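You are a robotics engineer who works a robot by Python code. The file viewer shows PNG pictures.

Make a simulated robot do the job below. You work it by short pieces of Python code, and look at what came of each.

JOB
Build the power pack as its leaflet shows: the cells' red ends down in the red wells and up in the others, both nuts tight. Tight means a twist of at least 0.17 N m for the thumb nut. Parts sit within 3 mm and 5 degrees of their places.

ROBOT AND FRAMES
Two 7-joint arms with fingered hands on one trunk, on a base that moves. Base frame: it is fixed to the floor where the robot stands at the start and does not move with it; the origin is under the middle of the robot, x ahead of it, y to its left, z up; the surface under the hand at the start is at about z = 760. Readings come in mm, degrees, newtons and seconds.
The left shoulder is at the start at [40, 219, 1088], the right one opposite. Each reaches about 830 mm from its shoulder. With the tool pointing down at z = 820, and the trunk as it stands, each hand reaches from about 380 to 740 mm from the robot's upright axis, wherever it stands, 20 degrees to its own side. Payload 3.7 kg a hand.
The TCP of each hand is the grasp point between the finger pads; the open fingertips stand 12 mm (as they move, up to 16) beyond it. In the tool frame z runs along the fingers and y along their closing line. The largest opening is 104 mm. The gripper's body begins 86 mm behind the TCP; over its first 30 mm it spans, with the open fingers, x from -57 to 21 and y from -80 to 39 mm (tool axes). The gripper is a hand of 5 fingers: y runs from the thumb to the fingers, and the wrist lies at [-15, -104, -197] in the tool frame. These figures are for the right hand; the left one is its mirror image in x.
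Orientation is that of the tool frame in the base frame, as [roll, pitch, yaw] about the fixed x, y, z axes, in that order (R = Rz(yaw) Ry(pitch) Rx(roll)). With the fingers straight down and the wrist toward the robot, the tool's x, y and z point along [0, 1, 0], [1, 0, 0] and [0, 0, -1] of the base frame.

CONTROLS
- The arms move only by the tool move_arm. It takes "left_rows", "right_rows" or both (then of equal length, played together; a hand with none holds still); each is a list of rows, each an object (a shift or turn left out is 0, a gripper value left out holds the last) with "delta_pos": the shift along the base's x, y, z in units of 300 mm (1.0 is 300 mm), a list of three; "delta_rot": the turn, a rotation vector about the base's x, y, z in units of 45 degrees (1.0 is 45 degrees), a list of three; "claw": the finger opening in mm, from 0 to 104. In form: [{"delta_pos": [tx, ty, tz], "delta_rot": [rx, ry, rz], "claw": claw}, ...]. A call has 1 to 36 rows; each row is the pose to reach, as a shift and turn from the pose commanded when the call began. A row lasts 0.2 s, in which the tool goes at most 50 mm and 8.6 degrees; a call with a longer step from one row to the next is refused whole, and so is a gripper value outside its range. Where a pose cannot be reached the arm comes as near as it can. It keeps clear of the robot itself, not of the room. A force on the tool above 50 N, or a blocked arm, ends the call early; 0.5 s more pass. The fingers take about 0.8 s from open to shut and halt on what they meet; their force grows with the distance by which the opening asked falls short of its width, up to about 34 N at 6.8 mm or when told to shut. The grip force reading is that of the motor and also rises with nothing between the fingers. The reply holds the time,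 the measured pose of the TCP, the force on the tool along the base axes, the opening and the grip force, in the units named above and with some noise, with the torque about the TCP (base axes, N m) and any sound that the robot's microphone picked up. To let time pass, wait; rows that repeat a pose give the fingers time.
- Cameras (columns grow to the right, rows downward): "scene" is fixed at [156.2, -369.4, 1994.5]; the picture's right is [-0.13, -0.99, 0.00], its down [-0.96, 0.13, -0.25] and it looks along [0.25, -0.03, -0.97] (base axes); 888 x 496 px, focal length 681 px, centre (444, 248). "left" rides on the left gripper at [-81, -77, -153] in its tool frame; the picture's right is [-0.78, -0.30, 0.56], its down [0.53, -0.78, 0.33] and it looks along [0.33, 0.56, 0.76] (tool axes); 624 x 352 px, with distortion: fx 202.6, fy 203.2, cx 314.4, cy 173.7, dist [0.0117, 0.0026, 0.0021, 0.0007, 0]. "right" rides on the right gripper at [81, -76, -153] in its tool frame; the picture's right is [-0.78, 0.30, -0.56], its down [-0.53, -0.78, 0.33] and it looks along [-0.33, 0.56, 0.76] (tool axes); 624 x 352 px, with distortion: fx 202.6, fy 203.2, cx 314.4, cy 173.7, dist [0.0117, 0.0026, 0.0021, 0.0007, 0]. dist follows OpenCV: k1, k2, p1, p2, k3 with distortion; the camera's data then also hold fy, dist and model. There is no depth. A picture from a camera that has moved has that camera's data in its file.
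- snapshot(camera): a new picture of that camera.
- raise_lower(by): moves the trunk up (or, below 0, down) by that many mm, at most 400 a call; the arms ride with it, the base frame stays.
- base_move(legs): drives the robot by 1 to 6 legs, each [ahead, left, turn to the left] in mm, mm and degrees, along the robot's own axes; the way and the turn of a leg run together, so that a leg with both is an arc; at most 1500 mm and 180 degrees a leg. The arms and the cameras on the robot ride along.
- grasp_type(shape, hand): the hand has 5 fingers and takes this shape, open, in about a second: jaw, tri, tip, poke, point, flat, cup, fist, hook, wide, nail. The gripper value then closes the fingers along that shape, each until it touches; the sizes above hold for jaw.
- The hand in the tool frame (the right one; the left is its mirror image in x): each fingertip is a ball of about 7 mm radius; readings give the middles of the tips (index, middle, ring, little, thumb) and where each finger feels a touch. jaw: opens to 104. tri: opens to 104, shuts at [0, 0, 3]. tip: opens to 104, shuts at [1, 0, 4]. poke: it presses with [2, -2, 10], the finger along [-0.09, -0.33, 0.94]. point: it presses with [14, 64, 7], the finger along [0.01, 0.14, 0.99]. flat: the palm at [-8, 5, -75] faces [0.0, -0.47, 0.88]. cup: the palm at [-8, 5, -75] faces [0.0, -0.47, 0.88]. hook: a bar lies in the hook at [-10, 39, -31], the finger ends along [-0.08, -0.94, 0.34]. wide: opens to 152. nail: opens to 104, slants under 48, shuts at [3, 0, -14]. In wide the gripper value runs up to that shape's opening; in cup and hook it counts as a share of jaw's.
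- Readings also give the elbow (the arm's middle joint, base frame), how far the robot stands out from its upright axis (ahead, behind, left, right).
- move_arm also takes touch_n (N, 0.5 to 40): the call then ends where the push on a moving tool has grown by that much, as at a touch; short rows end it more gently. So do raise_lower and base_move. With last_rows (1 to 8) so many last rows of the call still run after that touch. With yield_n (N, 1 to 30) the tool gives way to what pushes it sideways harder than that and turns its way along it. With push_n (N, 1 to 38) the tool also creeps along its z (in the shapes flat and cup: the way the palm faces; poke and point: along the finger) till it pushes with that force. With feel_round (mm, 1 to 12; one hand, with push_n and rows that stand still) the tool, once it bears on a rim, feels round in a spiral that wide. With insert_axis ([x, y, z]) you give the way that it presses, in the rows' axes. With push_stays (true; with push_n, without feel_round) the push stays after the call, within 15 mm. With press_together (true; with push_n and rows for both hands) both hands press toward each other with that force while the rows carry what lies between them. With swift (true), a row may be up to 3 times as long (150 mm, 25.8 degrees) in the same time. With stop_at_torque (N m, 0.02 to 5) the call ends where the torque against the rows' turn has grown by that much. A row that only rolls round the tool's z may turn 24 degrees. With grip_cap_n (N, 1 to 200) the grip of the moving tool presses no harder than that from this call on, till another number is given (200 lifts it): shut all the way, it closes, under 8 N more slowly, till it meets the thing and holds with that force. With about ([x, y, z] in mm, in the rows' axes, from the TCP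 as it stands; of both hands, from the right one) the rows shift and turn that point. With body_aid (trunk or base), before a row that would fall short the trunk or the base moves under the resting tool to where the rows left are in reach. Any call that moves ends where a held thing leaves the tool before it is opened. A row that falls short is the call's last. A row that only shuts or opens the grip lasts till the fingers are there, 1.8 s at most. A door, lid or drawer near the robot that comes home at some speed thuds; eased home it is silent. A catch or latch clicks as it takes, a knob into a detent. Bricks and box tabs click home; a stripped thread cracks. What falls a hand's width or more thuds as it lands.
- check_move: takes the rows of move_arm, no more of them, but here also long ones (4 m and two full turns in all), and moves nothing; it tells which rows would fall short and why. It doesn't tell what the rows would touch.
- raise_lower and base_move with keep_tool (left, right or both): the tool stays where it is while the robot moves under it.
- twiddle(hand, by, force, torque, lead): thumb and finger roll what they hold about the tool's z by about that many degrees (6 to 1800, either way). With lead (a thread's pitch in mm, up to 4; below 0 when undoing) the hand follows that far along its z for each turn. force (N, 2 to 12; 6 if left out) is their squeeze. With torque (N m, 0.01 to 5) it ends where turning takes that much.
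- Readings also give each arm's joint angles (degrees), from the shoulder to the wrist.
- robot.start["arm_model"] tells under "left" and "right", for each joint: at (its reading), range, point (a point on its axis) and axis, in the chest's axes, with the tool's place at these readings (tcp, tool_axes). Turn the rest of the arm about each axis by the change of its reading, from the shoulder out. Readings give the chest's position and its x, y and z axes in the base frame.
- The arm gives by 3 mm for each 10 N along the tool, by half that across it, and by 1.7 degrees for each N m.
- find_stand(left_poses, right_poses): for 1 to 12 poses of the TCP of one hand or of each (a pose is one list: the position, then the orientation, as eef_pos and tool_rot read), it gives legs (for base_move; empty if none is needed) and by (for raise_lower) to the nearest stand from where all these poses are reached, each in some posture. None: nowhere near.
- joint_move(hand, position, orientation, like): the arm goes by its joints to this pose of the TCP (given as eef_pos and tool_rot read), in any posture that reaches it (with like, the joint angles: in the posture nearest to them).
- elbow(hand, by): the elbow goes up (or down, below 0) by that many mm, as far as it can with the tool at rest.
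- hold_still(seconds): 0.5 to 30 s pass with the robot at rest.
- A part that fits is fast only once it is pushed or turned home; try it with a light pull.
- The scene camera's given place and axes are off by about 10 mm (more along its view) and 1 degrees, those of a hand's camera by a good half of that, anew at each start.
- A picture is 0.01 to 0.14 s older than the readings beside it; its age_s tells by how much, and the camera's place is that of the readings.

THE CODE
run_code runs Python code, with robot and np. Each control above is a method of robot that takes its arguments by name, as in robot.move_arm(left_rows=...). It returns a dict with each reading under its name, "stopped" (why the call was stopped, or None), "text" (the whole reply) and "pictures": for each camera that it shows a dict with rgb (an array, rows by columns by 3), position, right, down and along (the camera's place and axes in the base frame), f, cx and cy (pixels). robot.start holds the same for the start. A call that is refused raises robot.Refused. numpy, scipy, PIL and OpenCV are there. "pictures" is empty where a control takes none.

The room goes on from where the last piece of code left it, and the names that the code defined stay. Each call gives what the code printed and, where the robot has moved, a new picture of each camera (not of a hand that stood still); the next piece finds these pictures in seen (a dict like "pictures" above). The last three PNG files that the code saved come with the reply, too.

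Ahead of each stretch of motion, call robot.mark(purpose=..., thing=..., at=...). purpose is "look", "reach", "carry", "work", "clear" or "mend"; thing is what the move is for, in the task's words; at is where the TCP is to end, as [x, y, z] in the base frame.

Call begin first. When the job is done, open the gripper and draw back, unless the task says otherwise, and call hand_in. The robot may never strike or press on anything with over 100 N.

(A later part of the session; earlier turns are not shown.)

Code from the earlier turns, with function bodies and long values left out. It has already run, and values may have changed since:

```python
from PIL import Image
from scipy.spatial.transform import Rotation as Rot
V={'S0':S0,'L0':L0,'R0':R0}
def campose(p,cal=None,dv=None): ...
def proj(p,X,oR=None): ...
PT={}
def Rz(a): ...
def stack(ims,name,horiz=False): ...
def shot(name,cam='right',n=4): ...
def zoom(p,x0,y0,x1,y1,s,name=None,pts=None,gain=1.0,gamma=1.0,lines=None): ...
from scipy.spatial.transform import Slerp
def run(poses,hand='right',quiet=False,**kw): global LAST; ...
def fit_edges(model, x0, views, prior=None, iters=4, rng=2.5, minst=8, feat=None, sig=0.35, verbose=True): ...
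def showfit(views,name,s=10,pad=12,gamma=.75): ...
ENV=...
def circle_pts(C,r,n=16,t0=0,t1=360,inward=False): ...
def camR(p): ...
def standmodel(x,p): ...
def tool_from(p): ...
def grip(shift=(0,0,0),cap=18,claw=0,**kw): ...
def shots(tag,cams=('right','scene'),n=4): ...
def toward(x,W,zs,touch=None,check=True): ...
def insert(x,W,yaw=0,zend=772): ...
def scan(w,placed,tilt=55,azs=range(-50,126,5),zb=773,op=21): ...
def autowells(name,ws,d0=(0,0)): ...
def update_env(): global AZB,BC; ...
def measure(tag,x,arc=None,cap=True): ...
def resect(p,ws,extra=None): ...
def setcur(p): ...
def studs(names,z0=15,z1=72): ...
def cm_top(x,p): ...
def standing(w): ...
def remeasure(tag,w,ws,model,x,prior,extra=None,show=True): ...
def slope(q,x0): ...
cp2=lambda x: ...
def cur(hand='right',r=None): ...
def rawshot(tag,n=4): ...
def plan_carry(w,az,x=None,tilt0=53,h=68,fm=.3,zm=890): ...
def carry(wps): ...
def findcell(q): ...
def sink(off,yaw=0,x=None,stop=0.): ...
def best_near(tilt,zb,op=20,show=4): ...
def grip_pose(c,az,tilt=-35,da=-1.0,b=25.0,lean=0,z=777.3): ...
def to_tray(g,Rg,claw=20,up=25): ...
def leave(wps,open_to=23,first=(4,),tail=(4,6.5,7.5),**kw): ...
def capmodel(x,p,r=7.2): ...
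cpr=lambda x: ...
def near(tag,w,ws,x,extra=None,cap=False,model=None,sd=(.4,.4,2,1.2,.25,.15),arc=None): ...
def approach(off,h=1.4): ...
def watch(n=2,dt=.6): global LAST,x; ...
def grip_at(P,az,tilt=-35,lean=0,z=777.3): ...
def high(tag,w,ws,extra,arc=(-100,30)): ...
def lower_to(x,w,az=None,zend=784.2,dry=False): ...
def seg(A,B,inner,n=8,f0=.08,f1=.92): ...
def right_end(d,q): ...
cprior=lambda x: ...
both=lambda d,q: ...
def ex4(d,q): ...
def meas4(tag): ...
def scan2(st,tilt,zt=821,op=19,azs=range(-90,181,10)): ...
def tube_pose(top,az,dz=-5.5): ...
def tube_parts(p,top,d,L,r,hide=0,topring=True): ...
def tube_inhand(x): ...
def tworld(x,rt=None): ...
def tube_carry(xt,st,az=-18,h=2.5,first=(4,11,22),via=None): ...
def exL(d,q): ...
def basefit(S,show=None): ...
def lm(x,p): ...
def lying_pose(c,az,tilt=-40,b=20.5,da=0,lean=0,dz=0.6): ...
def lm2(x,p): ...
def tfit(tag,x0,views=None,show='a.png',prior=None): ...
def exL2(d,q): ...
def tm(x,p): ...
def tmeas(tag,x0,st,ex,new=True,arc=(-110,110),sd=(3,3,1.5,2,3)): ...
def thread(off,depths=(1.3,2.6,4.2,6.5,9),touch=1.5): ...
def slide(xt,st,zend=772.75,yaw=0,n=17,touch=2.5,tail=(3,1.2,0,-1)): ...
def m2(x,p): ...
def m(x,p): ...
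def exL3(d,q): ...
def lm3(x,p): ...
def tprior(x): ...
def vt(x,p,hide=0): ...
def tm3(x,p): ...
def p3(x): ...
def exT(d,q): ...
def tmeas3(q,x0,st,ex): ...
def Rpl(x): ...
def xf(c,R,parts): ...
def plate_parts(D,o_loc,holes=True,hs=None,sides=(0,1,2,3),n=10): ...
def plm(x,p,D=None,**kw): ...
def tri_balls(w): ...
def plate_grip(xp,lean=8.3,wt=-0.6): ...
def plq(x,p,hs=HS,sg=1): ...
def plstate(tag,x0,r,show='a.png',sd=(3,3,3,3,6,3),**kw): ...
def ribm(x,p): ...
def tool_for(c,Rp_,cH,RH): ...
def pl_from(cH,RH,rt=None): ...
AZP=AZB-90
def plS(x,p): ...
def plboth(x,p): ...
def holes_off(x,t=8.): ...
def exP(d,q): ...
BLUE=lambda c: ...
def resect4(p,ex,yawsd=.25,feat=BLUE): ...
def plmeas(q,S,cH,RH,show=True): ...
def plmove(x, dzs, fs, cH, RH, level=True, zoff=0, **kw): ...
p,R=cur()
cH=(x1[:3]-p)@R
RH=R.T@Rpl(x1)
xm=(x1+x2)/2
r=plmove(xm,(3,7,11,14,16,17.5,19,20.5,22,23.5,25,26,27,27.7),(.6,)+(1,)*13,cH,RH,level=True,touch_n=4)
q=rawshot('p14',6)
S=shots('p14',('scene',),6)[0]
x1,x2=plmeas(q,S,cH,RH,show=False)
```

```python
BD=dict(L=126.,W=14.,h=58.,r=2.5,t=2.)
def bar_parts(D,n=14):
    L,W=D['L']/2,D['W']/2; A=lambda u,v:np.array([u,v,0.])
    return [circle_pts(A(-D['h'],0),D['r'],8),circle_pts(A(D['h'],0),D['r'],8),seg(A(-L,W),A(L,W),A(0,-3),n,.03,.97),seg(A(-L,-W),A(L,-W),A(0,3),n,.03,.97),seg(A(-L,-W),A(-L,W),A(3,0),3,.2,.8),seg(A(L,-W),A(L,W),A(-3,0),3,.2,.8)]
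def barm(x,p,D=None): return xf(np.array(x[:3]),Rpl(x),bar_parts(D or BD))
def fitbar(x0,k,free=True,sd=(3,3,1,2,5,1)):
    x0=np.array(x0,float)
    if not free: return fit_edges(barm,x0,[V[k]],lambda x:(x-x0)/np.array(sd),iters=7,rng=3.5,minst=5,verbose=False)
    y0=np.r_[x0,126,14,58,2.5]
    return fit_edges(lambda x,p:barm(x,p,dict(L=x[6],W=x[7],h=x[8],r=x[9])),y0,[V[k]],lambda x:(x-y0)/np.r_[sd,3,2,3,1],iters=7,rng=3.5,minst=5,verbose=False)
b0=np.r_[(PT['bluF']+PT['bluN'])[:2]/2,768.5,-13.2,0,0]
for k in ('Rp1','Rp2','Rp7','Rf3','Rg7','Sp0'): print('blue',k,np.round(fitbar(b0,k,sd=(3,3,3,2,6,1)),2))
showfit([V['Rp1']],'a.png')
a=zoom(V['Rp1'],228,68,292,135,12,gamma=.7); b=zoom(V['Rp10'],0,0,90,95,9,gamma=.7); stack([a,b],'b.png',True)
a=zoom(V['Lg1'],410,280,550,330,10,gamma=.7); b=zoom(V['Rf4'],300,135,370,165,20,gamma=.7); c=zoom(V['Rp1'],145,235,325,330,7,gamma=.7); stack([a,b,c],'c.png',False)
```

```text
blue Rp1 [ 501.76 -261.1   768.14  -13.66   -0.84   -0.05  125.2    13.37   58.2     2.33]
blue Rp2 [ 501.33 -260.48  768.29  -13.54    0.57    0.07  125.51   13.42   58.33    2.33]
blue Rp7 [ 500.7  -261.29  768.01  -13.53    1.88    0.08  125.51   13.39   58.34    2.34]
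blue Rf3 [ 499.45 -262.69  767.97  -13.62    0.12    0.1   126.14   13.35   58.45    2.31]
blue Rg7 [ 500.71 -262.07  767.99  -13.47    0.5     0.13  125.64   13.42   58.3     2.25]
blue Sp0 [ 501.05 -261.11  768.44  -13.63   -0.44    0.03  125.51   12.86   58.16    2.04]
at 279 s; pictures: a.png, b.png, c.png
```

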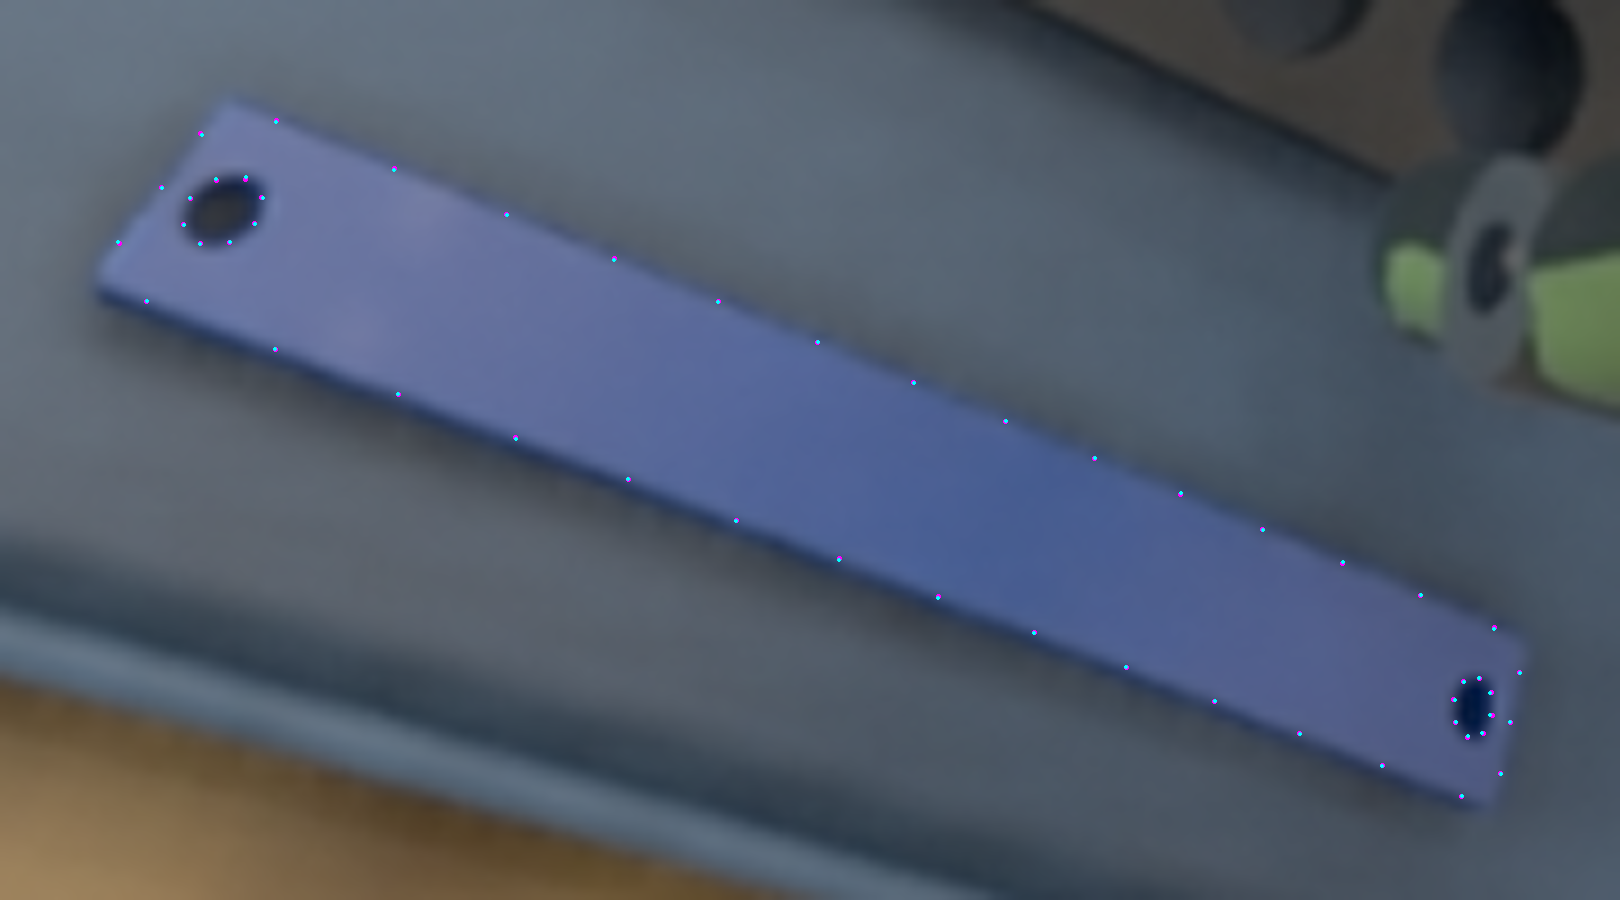

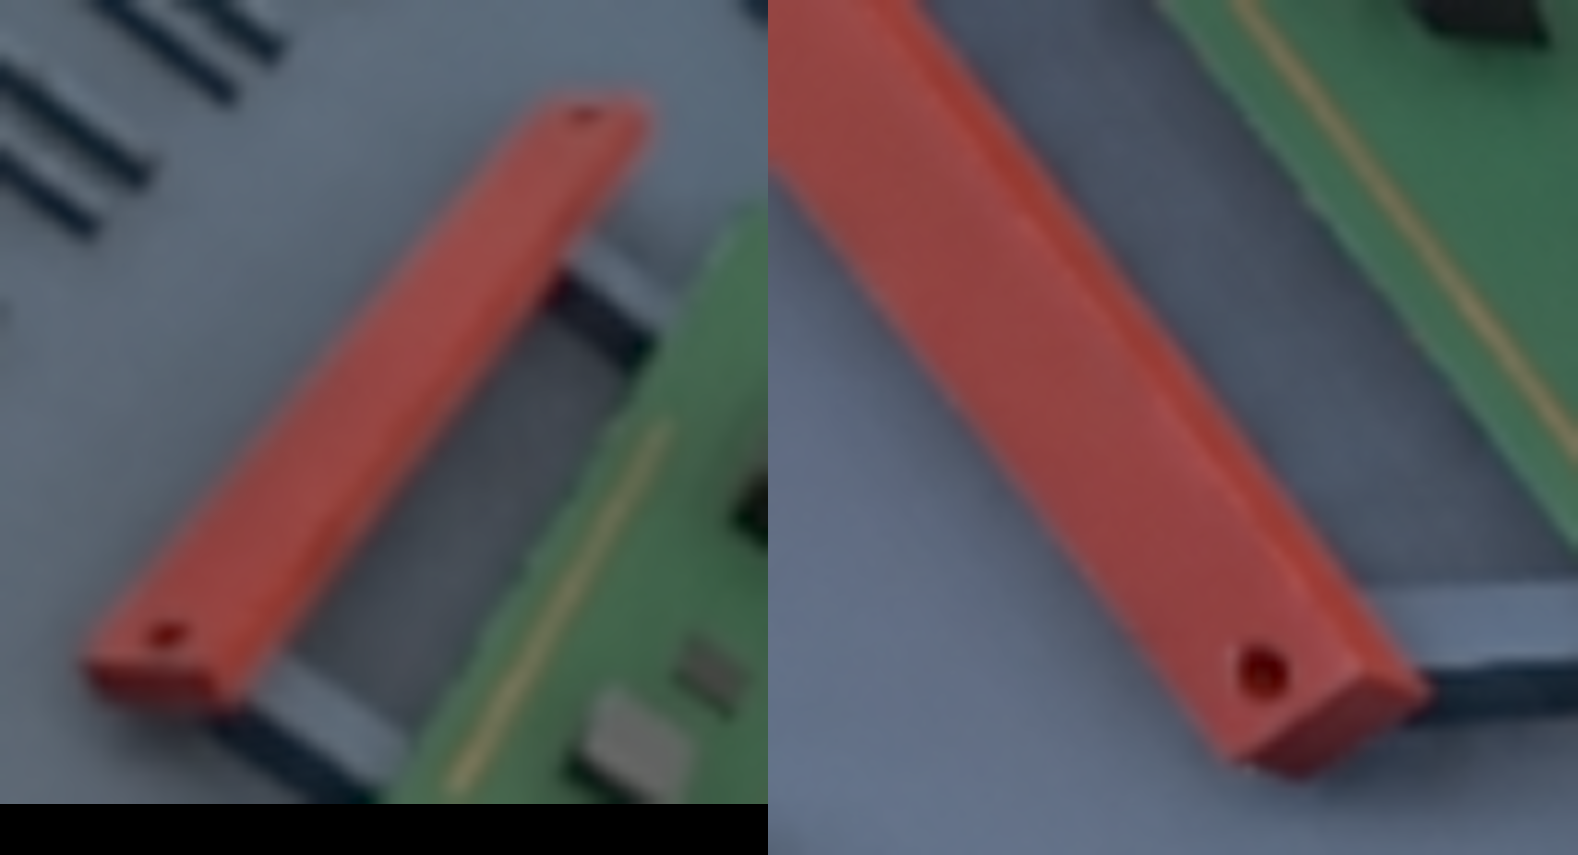

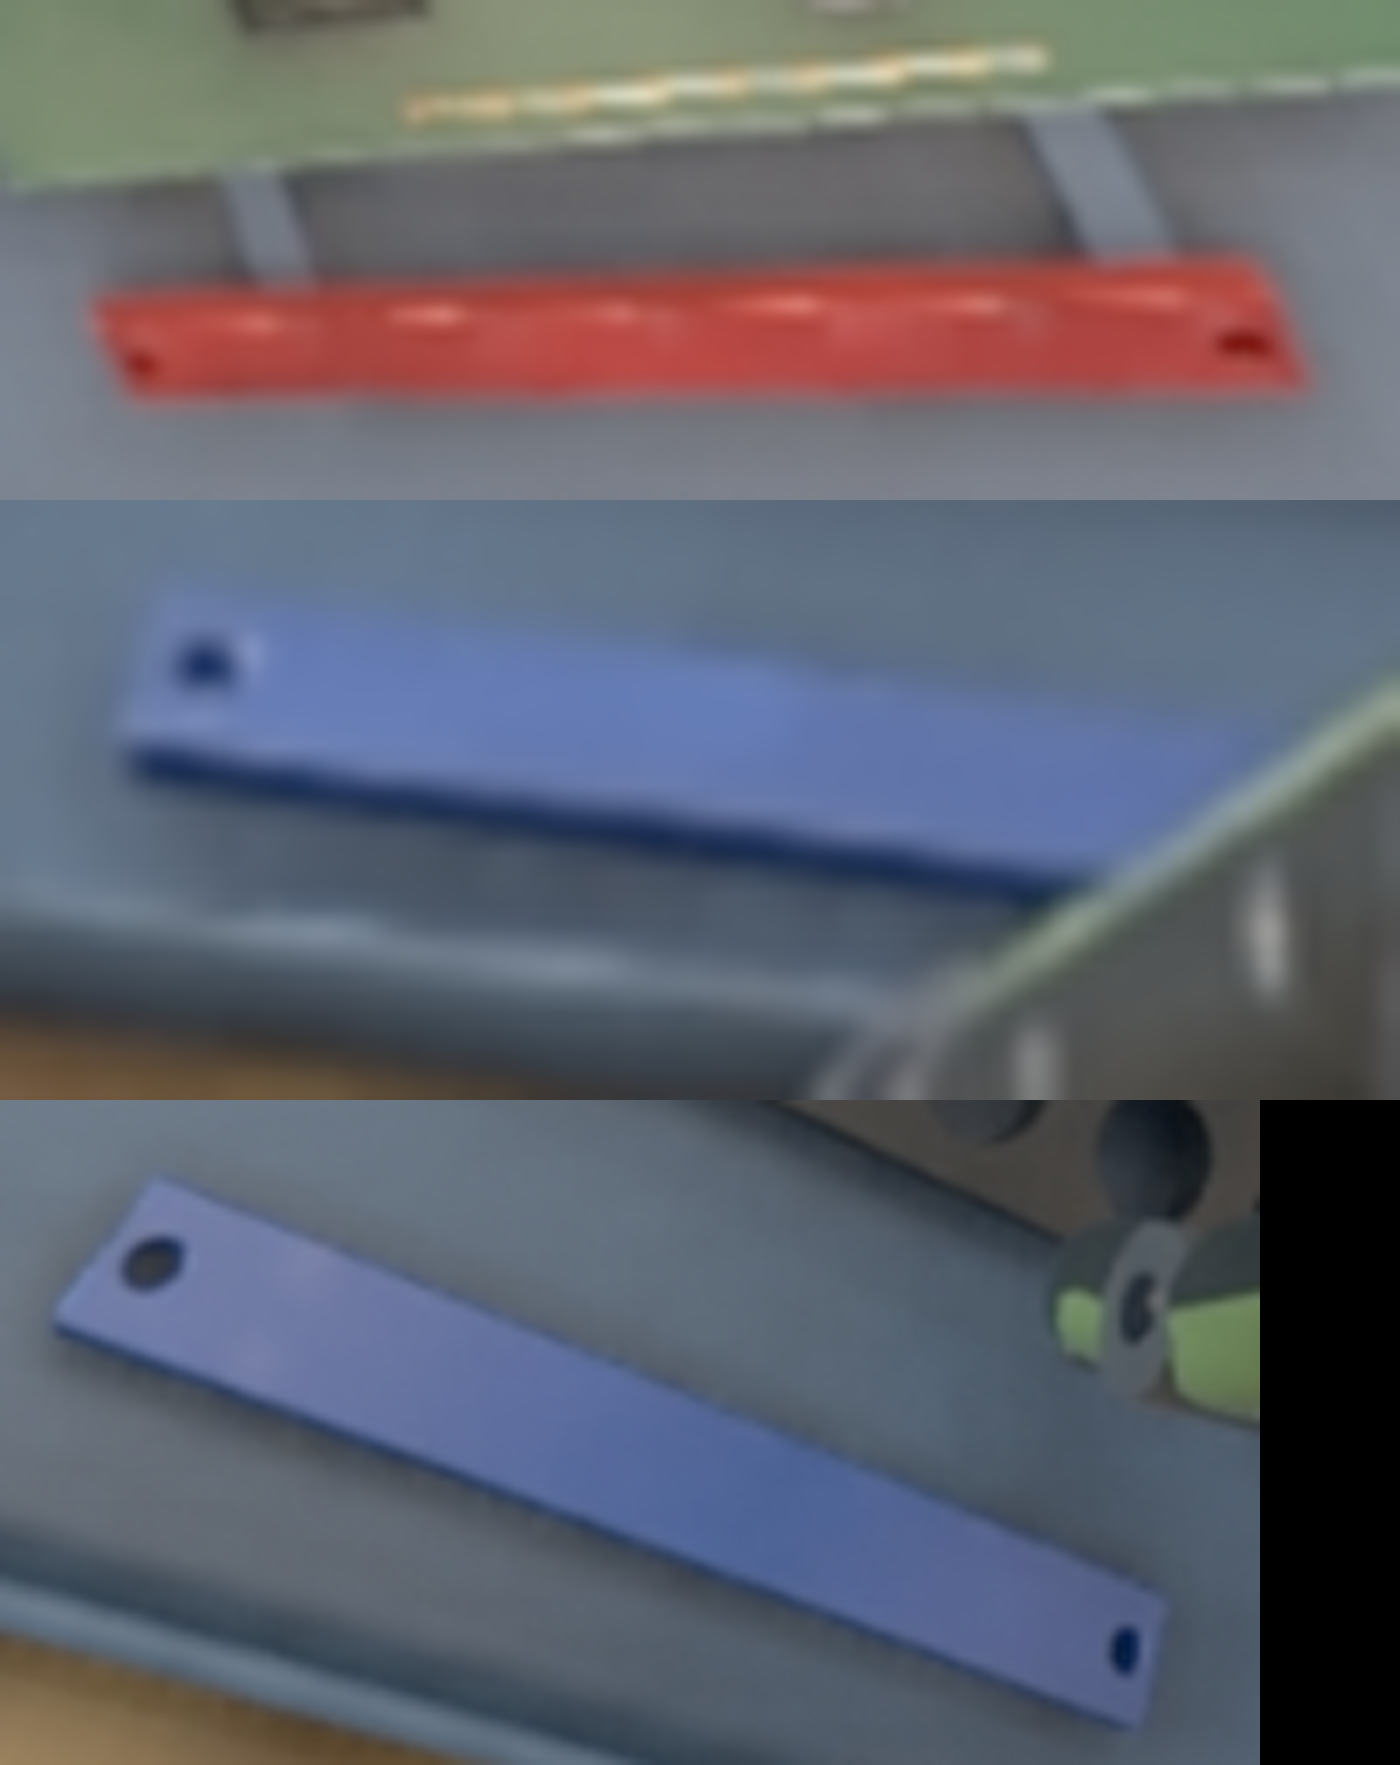

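```python
S=shot('Sb0','scene',6); L=shot('Lb0','left',4); R=shot('Rb0','right',4)
zoom(S,0,0,888,496,1.6,'a.png'); zoom(L,0,0,624,352,2,'b.png'); zoom(R,0,0,624,352,2,'c.png')
print(cur('left'),cur('right'))
```

```text
(array([598.25,   7.95, 989.67]), array([[-0.,  1., -0.],
       [ 1.,  0., -0.],
       [-0., -0., -1.]])) (array([ 430.91, -508.93,  836.93]), array([[ 0.47,  0.88,  0.02],
       [ 0.88, -0.47, -0.01],
       [ 0.  ,  0.02, -1.  ]]))
at 279 s; pictures: a.png, b.png, c.png
```

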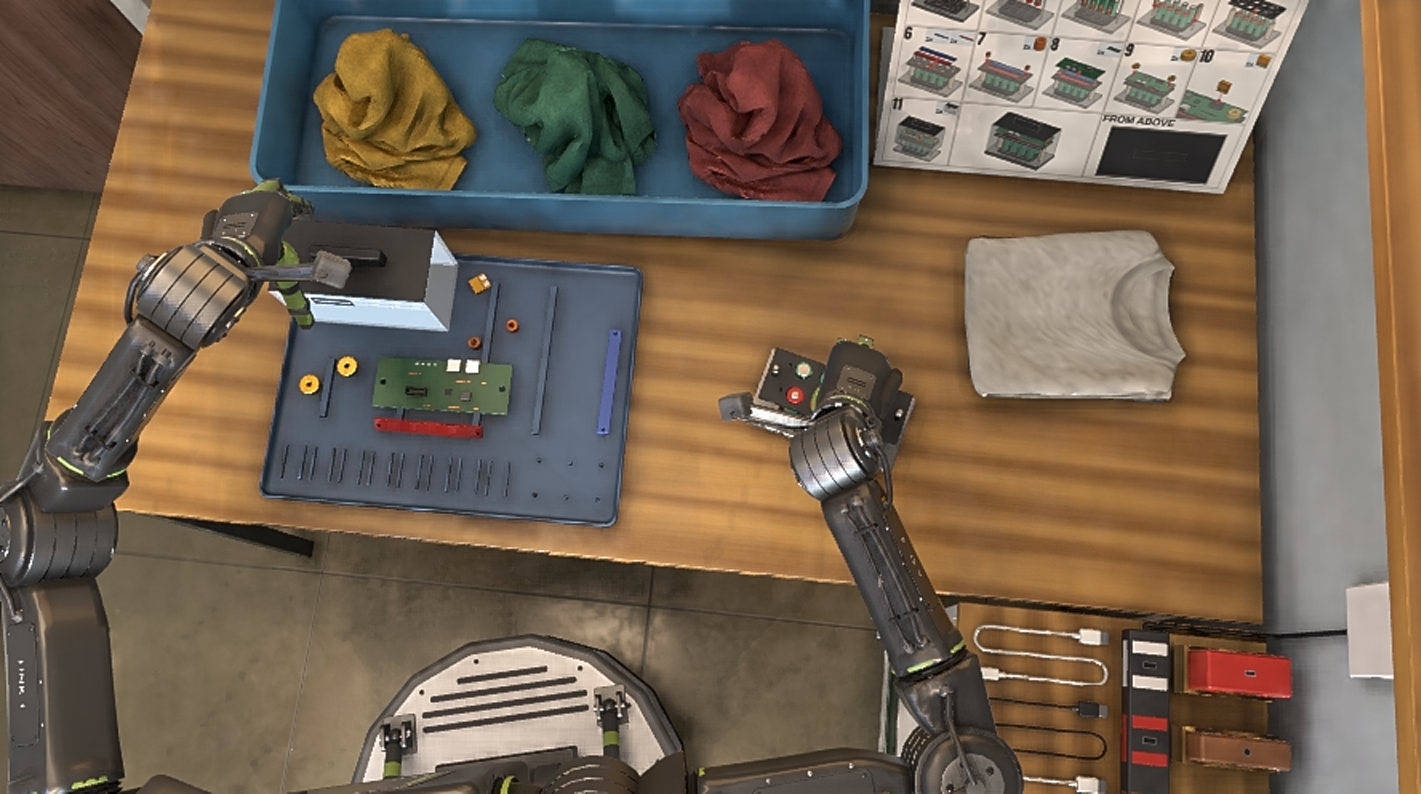

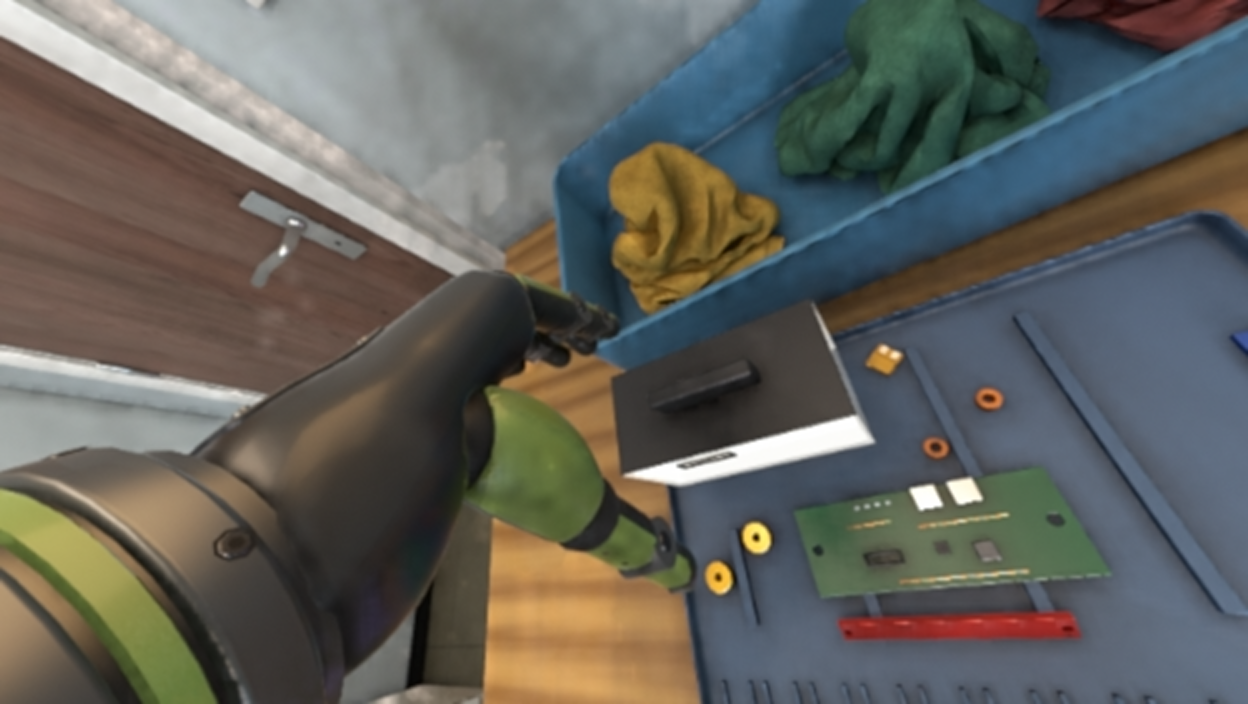

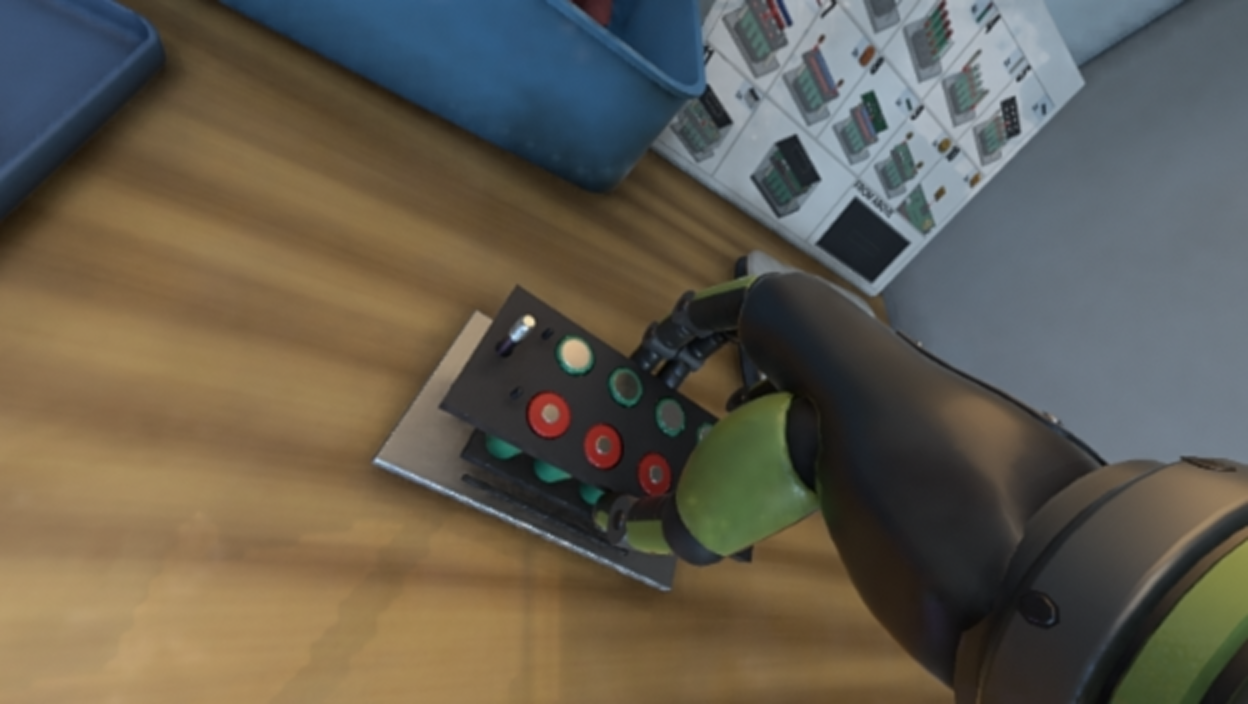

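```python
L=shot('Lb0','left',10)
a=zoom(L,390,220,570,340,7,gamma=.8); b=zoom(S,220,210,400,290,7,gamma=.8)
stack([a,b],'a.png',False)
a=zoom(S,555,5,800,125,5.5); a.save('b.png')
ims=[]
for k in ['Rp1','Rp10','RtA','RtB']:
    uv=proj(V[k],np.array([[473,-48,770.]]))[0]; print(k,uv,campose(V[k])[0])
    x0=int(np.clip(uv[0]-70,0,624-140)); y0=int(np.clip(uv[1]-50,0,352-100)); ims.append(zoom(V[k],x0,y0,x0+140,y0+100,5,gamma=.8))
a=stack(ims[:2],'t1.png',True); b=stack(ims[2:],'t2.png',True)
stack([Image.open('t1.png'),Image.open('t2.png')],'c.png',False)
import os; os.remove('t1.png'); os.remove('t2.png')
```

```text
Rp1 [260.03  96.89] [ 440.66 -276.95  942.5 ]
Rp10 [4.66 8.69] [ 406.95 -264.39  973.37]
RtA [236.23  44.09] [333.52  -2.74 876.65]
RtB [212.16 -31.77] [334.26 -33.41 875.68]
at 279 s; pictures: a.png, b.png, c.png
```

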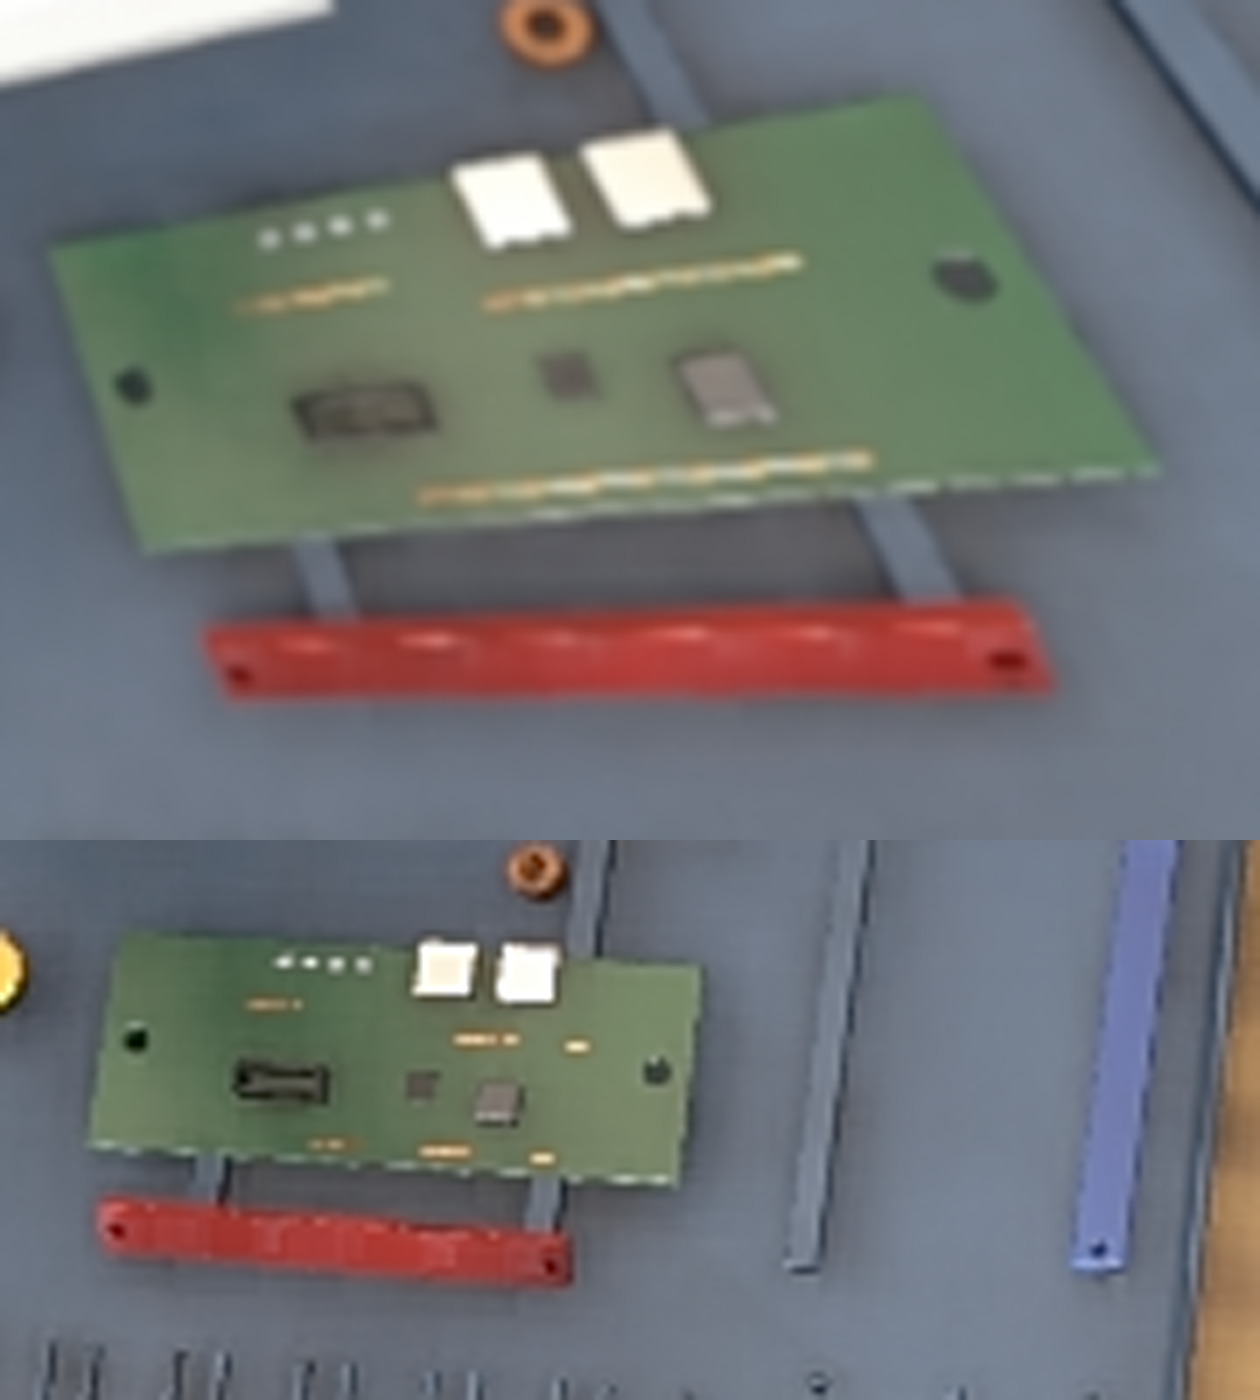

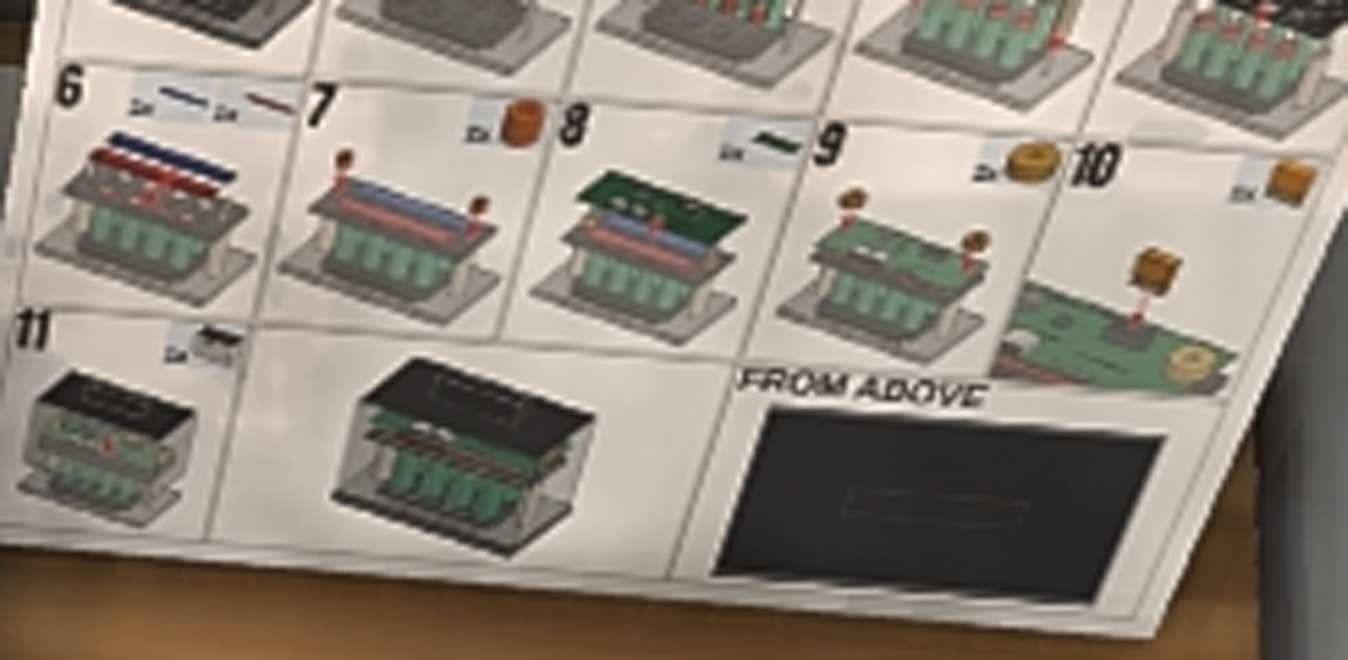

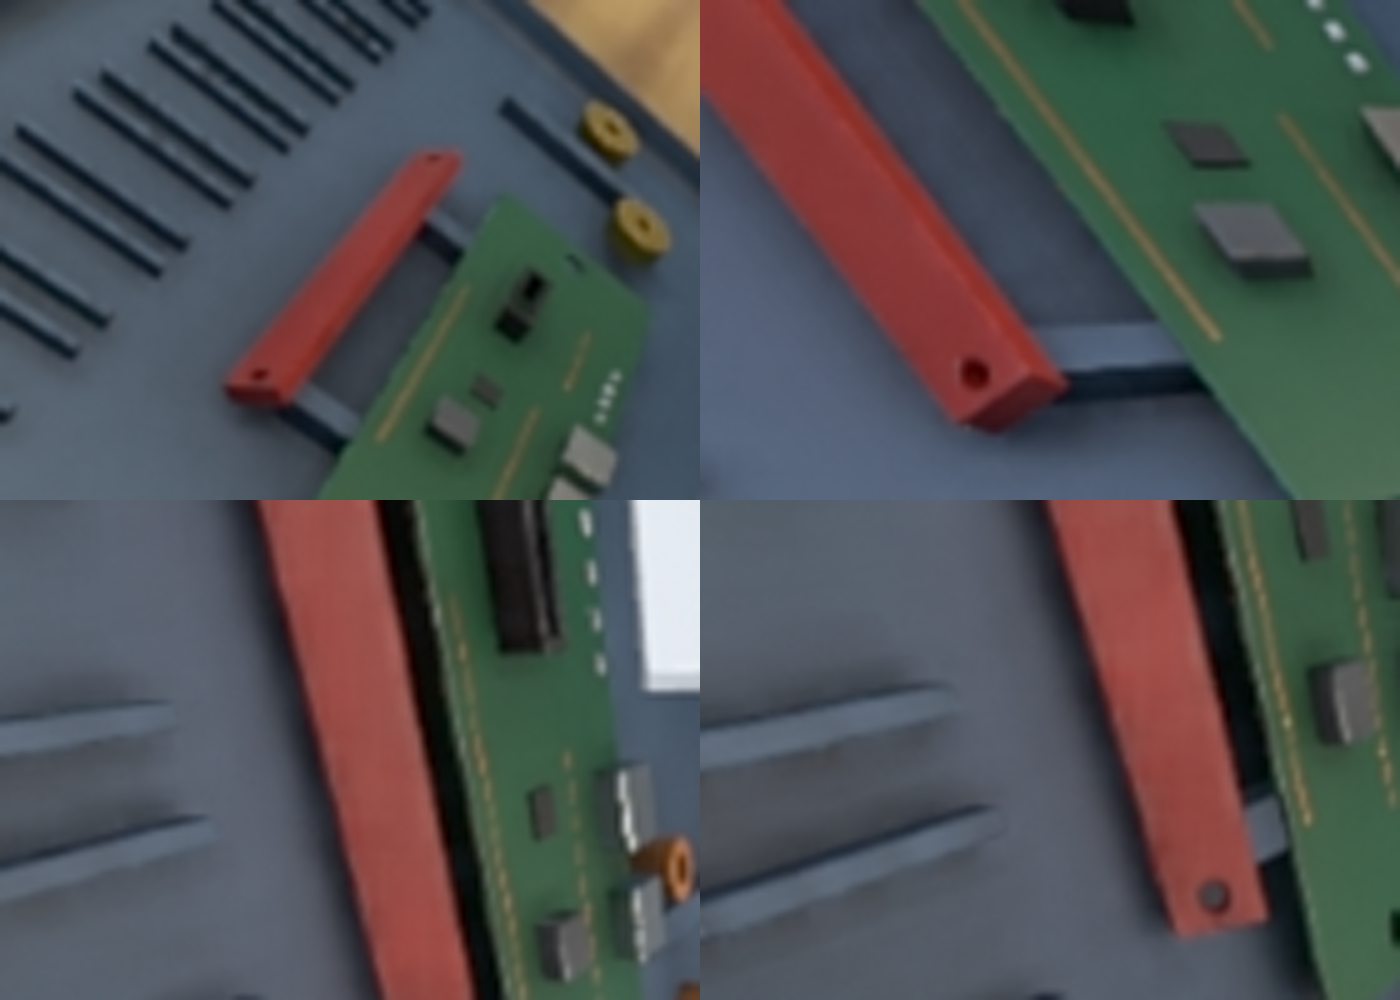

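```python
def box_sil(c,R,dims,p,n=(12,3,2),f=(.05,.95)):
    o=campose(p)[0]; h=np.array(dims)/2; ol=R.T@(o-c); parts=[]
    vis=lambda ax,s: s*ol[ax]>h[ax]
    for ax in range(3):
        a1,a2=[k for k in range(3) if k!=ax]
        for s1 in (-1,1):
            for s2 in (-1,1):
                if vis(a1,s1)!=vis(a2,s2):
                    A=np.zeros(3);A[a1]=s1*h[a1];A[a2]=s2*h[a2];B=A.copy();A[ax]=-h[ax];B[ax]=h[ax]
                    inn=np.zeros(3); inn[a1]=-s1*min(h[a1],3); inn[a2]=-s2*min(h[a2],3)
                    ff=f if ax==0 else (.25,.75)
                    parts.append(((ax,s1,s2),seg(A,B,inn,n[ax],*ff)))
    return parts
def barbox(x,p,D,keys=None):
    c=np.array(x[:3]);R=Rpl(x); dims=(D['L'],D['W'],D['t']); h=np.array(dims)/2; parts=[]
    for ax,s1,s2 in p['_keys']:
        a1,a2=[k for k in range(3) if k!=ax]
        A=np.zeros(3);A[a1]=s1*h[a1];A[a2]=s2*h[a2];B=A.copy();A[ax]=-h[ax];B[ax]=h[ax]
        inn=np.zeros(3); inn[a1]=-s1*min(h[a1],3); inn[a2]=-s2*min(h[a2],3)
        parts.append(seg(A,B,inn,(16,3,2)[ax],*((.03,.97) if ax==0 else (.25,.75))))
    for s in (-1,1): parts.append(circle_pts(np.array([s*D['h'],0,h[2]]),D['r'],8))
    return xf(c,R,parts)
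def setkeys(x,p,D): p['_keys']=[k for k,_ in box_sil(np.array(x[:3]),Rpl(x),(D['L'],D['W'],D['t']),p)]
def boxlines(x,D):
    c=np.array(x[:3]);R=Rpl(x);h=np.array([D['L'],D['W'],D['t']])/2; Ls=[]
    for s in (-1,1): Ls.append([c+R@(h*[a,b,s]) for a,b in ((-1,-1),(1,-1),(1,1),(-1,1),(-1,-1))])
    for a,b in ((-1,-1),(1,-1),(1,1),(-1,1)): Ls.append([c+R@(h*[a,b,s]) for s in (-1,1)])
    if 'h' in D:
        for s in (-1,1): Ls.append([c+R@np.array([s*D['h']+D['r']*np.cos(t),D['r']*np.sin(t),h[2]]) for t in np.linspace(0,2*np.pi,13)])
    return Ls
def showbox(p,x,D,c=None,w=140,h=100,s=5,gamma=.8):
    uv=proj(p,np.array([x[:3] if c is None else c]))[0]; H,W=p['rgb'].shape[:2]
    x0=int(np.clip(uv[0]-w/2,0,W-w)); y0=int(np.clip(uv[1]-h/2,0,H-h)); return zoom(p,x0,y0,x0+w,y0+h,s,gamma=gamma,lines=boxlines(x,D))
def grid(ims,name,nc=2):
    w=max(i.width for i in ims);h=max(i.height for i in ims); nr=-(-len(ims)//nc); G=Image.new('RGB',(w*nc,h*nr))
    for k,i in enumerate(ims): G.paste(i,((k%nc)*w,(k//nc)*h))
    G.save(name)
D0=dict(L=126,W=14,t=5,h=58,r=2.1)
x0=np.array([474.5,-48.5,770.5,-102.7,25,0]); ims=[]; res={}
for k in ['Rp1','Rp10','RtA','RtB','Lb0','Sb0']:
    p=V[k]; setkeys(x0,p,D0)
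    x=fit_edges(lambda x,p:barbox(x,p,D0),x0,[p],lambda x:(x-x0)/np.array([4,4,1,2,8,.5]),iters=8,rng=4,minst=5); res[k]=x
    ims.append(showbox(p,x,D0))
grid(ims,'a.png')
```

```text
fit [ 475.15  -46.93  770.08 -102.58   44.79    0.03] +- [0.17 1.04 0.83 0.1  1.13 0.27] n [58] rms 0.24
fit [ 474.69  -47.26  769.64 -102.87   44.78    0.23] +- [0.3  0.83 0.94 0.16 1.24 0.49] n [28] rms 0.29
fit [ 475.84  -51.37  769.84 -102.59   18.05    0.1 ] +- [1.06 0.96 0.88 0.66 2.09 0.45] n [35] rms 0.28
fit [ 475.44  -49.19  769.77 -102.5    47.3     0.12] +- [1.1  0.61 0.83 0.69 2.4  0.46] n [25] rms 0.3
fit [ 474.04  -49.47  769.28 -102.75   46.45   -0.05] +- [0.11 0.12 0.62 0.11 0.85 0.49] n [58] rms 0.23
fit [ 474.49  -48.44  770.05 -102.96   45.78   -0.53] +- [0.28 0.31 0.98 0.16 2.89 0.39] n [58] rms 0.25
at 279 s; pictures: a.png
```

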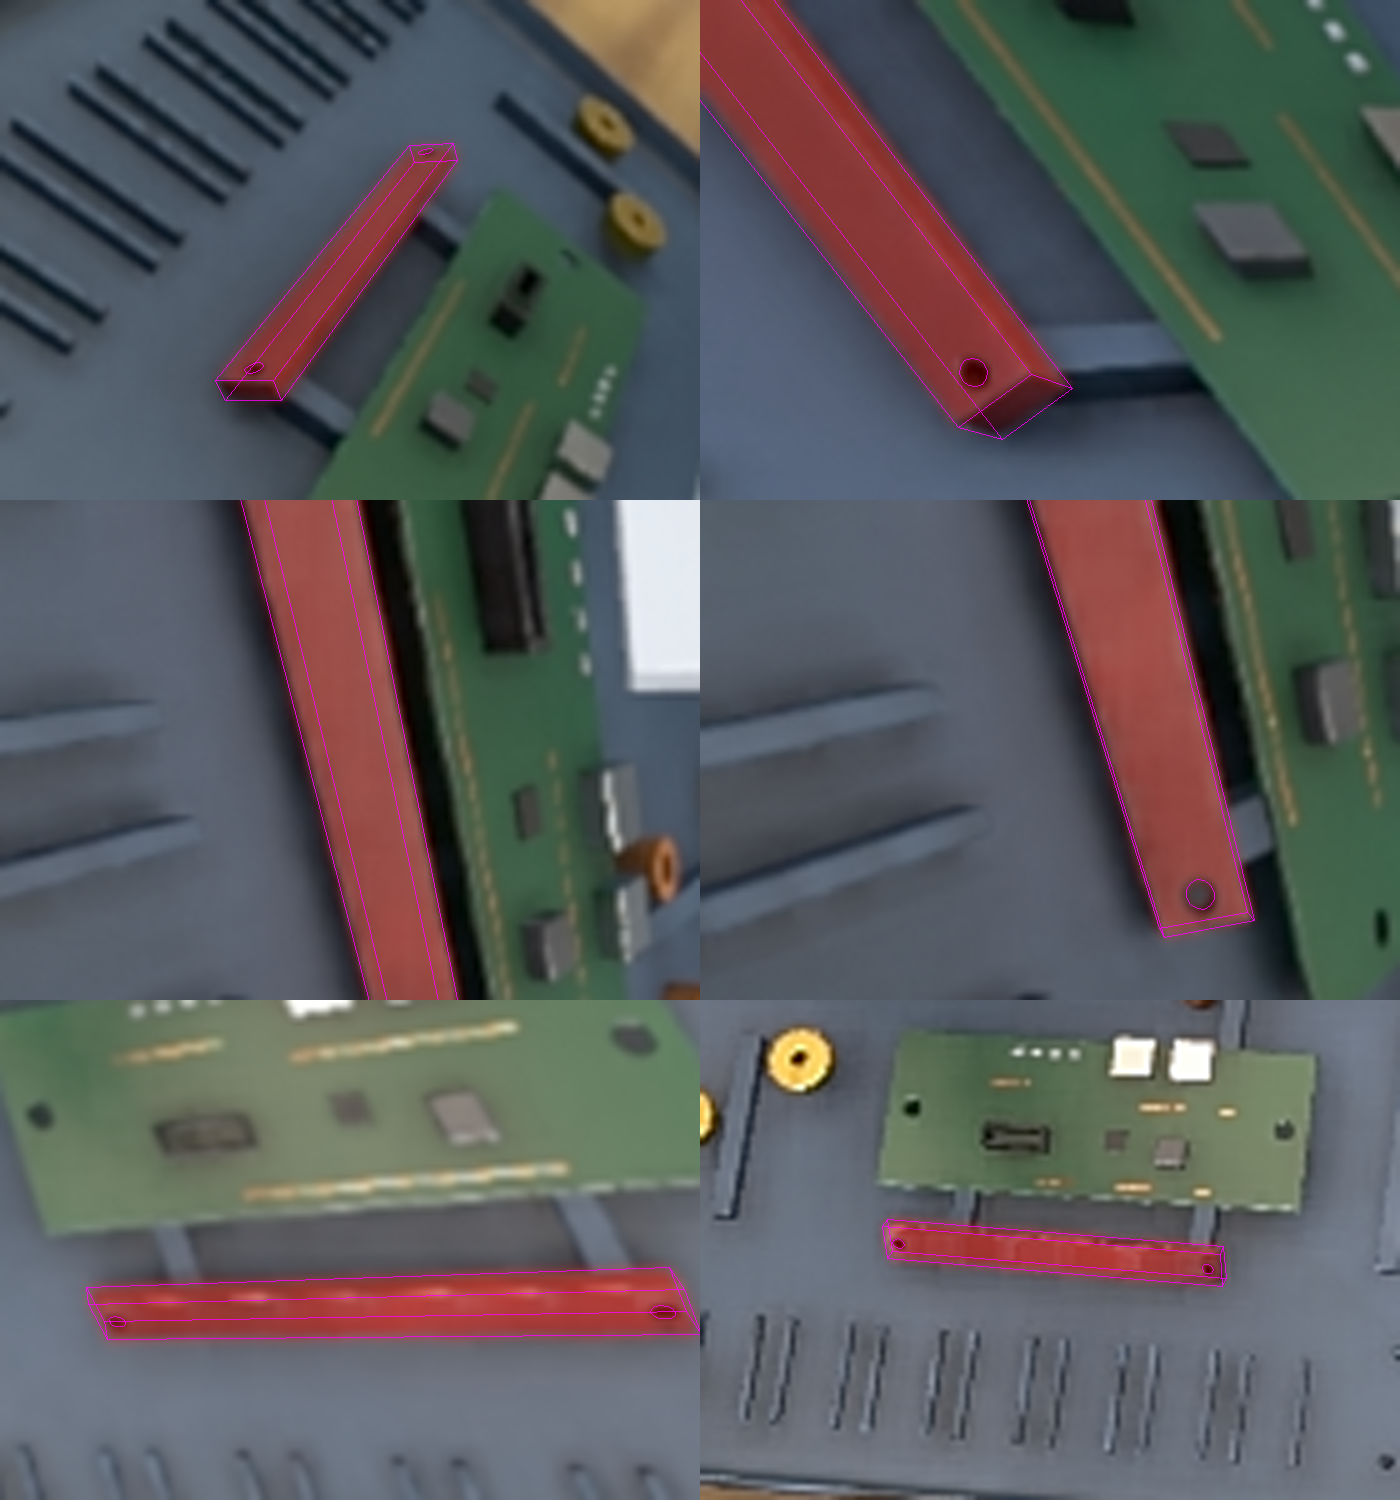

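```python
print({k:(v if not hasattr(v,'shape') else v.shape) for k,v in ENV.items()} if isinstance(ENV,dict) else ENV)
def jointbar(x0,keys,D0,psd=(4,4,2,2,8,.5),vsd=.8):
    for i,k in enumerate(keys): V[k]['_i']=i; setkeys(x0,V[k],D0)
    y0=np.r_[x0,D0['L'],D0['W'],D0['t'],D0['h'],D0['r'],np.zeros(3*len(keys))]
    def m(y,p):
        x=y[:6].copy(); x[:3]+=y[11+3*p['_i']:14+3*p['_i']]; return barbox(x,p,dict(L=y[6],W=y[7],t=y[8],h=y[9],r=y[10]))
    return fit_edges(m,y0,[V[k] for k in keys],lambda y:(y-y0)/np.r_[psd,3,2,2,2,1,[vsd]*(3*len(keys))],iters=7,rng=3,minst=5)
np.set_printoptions(linewidth=200)
yr=jointbar(np.array([474.5,-48.5,771,-102.7,45,0]),['Rp1','Rp10','RtB','Lb0','Sb0'],D0)
for k,p in V.items():
    if k[0]=='R':
        uv=proj(p,np.array([[501,-261,768.]]))[0]; o=campose(p)[0]; d=np.linalg.norm(o-[501,-261,768])
        if 10<uv[0]<400 and 10<uv[1]<340 and d<260 and (np.array([501,-261,768])-o)@np.array(p['along'])>0: print(k,uv.round(),o.round(),round(d))
```

```text
{'studL': ('c', array([ 464.06, -447.72,  862.79]), 3, 863.5), 'studR': ('c', array([ 397.51, -570.76,  862.79]), 3, 863.5), 'cover': ('b', array([650.18,  -2.97, 871.72]), -12.7, 88, 44, 872), 'handle': ('b', array([650.18,  -2.97, 871.72]), -12.7, 42, 8, 897), 'holder': ('b', array([ 430.79, -509.24,    0.  ]), np.float64(-28.40948911198384), 56, 30, 782.5), 'tray': ('b', array([530., -70.,   0.]), -12.5, 215, 150, 784), 'bin': ('b', array([ 830., -250.,    0.]), -12.5, 350, 140, 880), 'table': ('b', array([ 600., -450.,    0.]), -12.5, 650, 310, 763.2), 'F4': ('c', array([ 424.13, -553.3 ,  782.3 ]), 9, 837.5), 'F3': ('c', array([ 437.43, -528.72,  782.3 ]), 9, 837.5), 'F1': ('c', array([ 464.02, -479.56,  782.3 ]), 9, 837.5), 'F2': ('c', array([ 450.72, -504.14,  782.3 ]), 9, 837.5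), 'N1': ('c', array([ 437.44, -465.18,  782.3 ]), 9, 838), 'N2': ('c', array([ 424.14, -489.76,  782.3 ]), 9, 838), 'N3': ('c', array([ 410.85, -514.34,  782.3 ]), 9, 838), 'N4': ('c', array([ 397.55, -538.92,  782.3 ]), 9, 838), 'base': ('b', array([ 430.79, -509.24,    0.  ]), np.float64(-28.40948911198384), 87, 45.5, 772.75), 'tubeL': ('c', array([ 464.06, -447.72,  862.79]), 7.5, 829), 'tubeR': ('c', array([ 397.51, -570.76,  862.79]), 7.5, 829)}
fit [ 474.23  -49.17  771.43 -102.78   44.37    0.18  124.15   13.58    4.81   57.91    2.19    0.61    0.1     0.17   -0.23    0.12    0.21   -0.22    0.19   -0.42    0.06   -0.61    0.24   -0.23
    0.17   -0.13] +- [0.4  0.45 0.61 0.05 0.97 0.17 0.32 0.14 0.12 0.16 0.06 0.39 0.61 0.59 0.4  0.58 0.65 0.61 0.55 0.62 0.43 0.43 0.68 0.42 0.44 0.76] n [58, 28, 25, 58, 58] rms 0.19
Rf1 [ 30. 164.] [ 465. -302.  934.] 175
Rf2 [ 20. 153.] [ 466. -298.  910.] 150
Rf3 [237. 102.] [ 391. -220.  909.] 183
Rf5 [361. 138.] [ 442. -435.  948.] 257
Rf6 [359. 138.] [ 442. -439.  946.] 259
Rf7 [360. 138.] [ 440. -439.  946.] 259
Rg8 [97. 50.] [ 358. -288.  966.] 246
Rg9 [97. 30.] [ 356. -290.  947.] 233
Rg10 [97. 30.] [ 356. -290.  947.] 232
Rg11 [98. 39.] [ 356. -290.  955.] 238
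Rg12 [98. 39.] [ 356. -290.  955.] 238
Rp1 [243. 288.] [ 441. -277.  943.] 185
Rp2 [255. 287.] [ 441. -276.  922.] 166
Rp3 [255. 285.] [ 441. -277.  921.] 165
Rp4 [240. 301.] [ 448. -236.  938.] 179
Rp5 [238. 307.] [ 448. -232.  938.] 180
Rp6 [242. 297.] [ 447. -249.  936.] 177
Rp7 [246. 301.] [ 444. -261.  928.] 169
Rp8 [247. 298.] [ 445. -249.  928.] 170
Rp9 [247. 297.] [ 445. -250.  929.] 170
Rp10 [246. 185.] [ 407. -264.  973.] 226
at 279 s; pictures: none, as the robot has not moved
```

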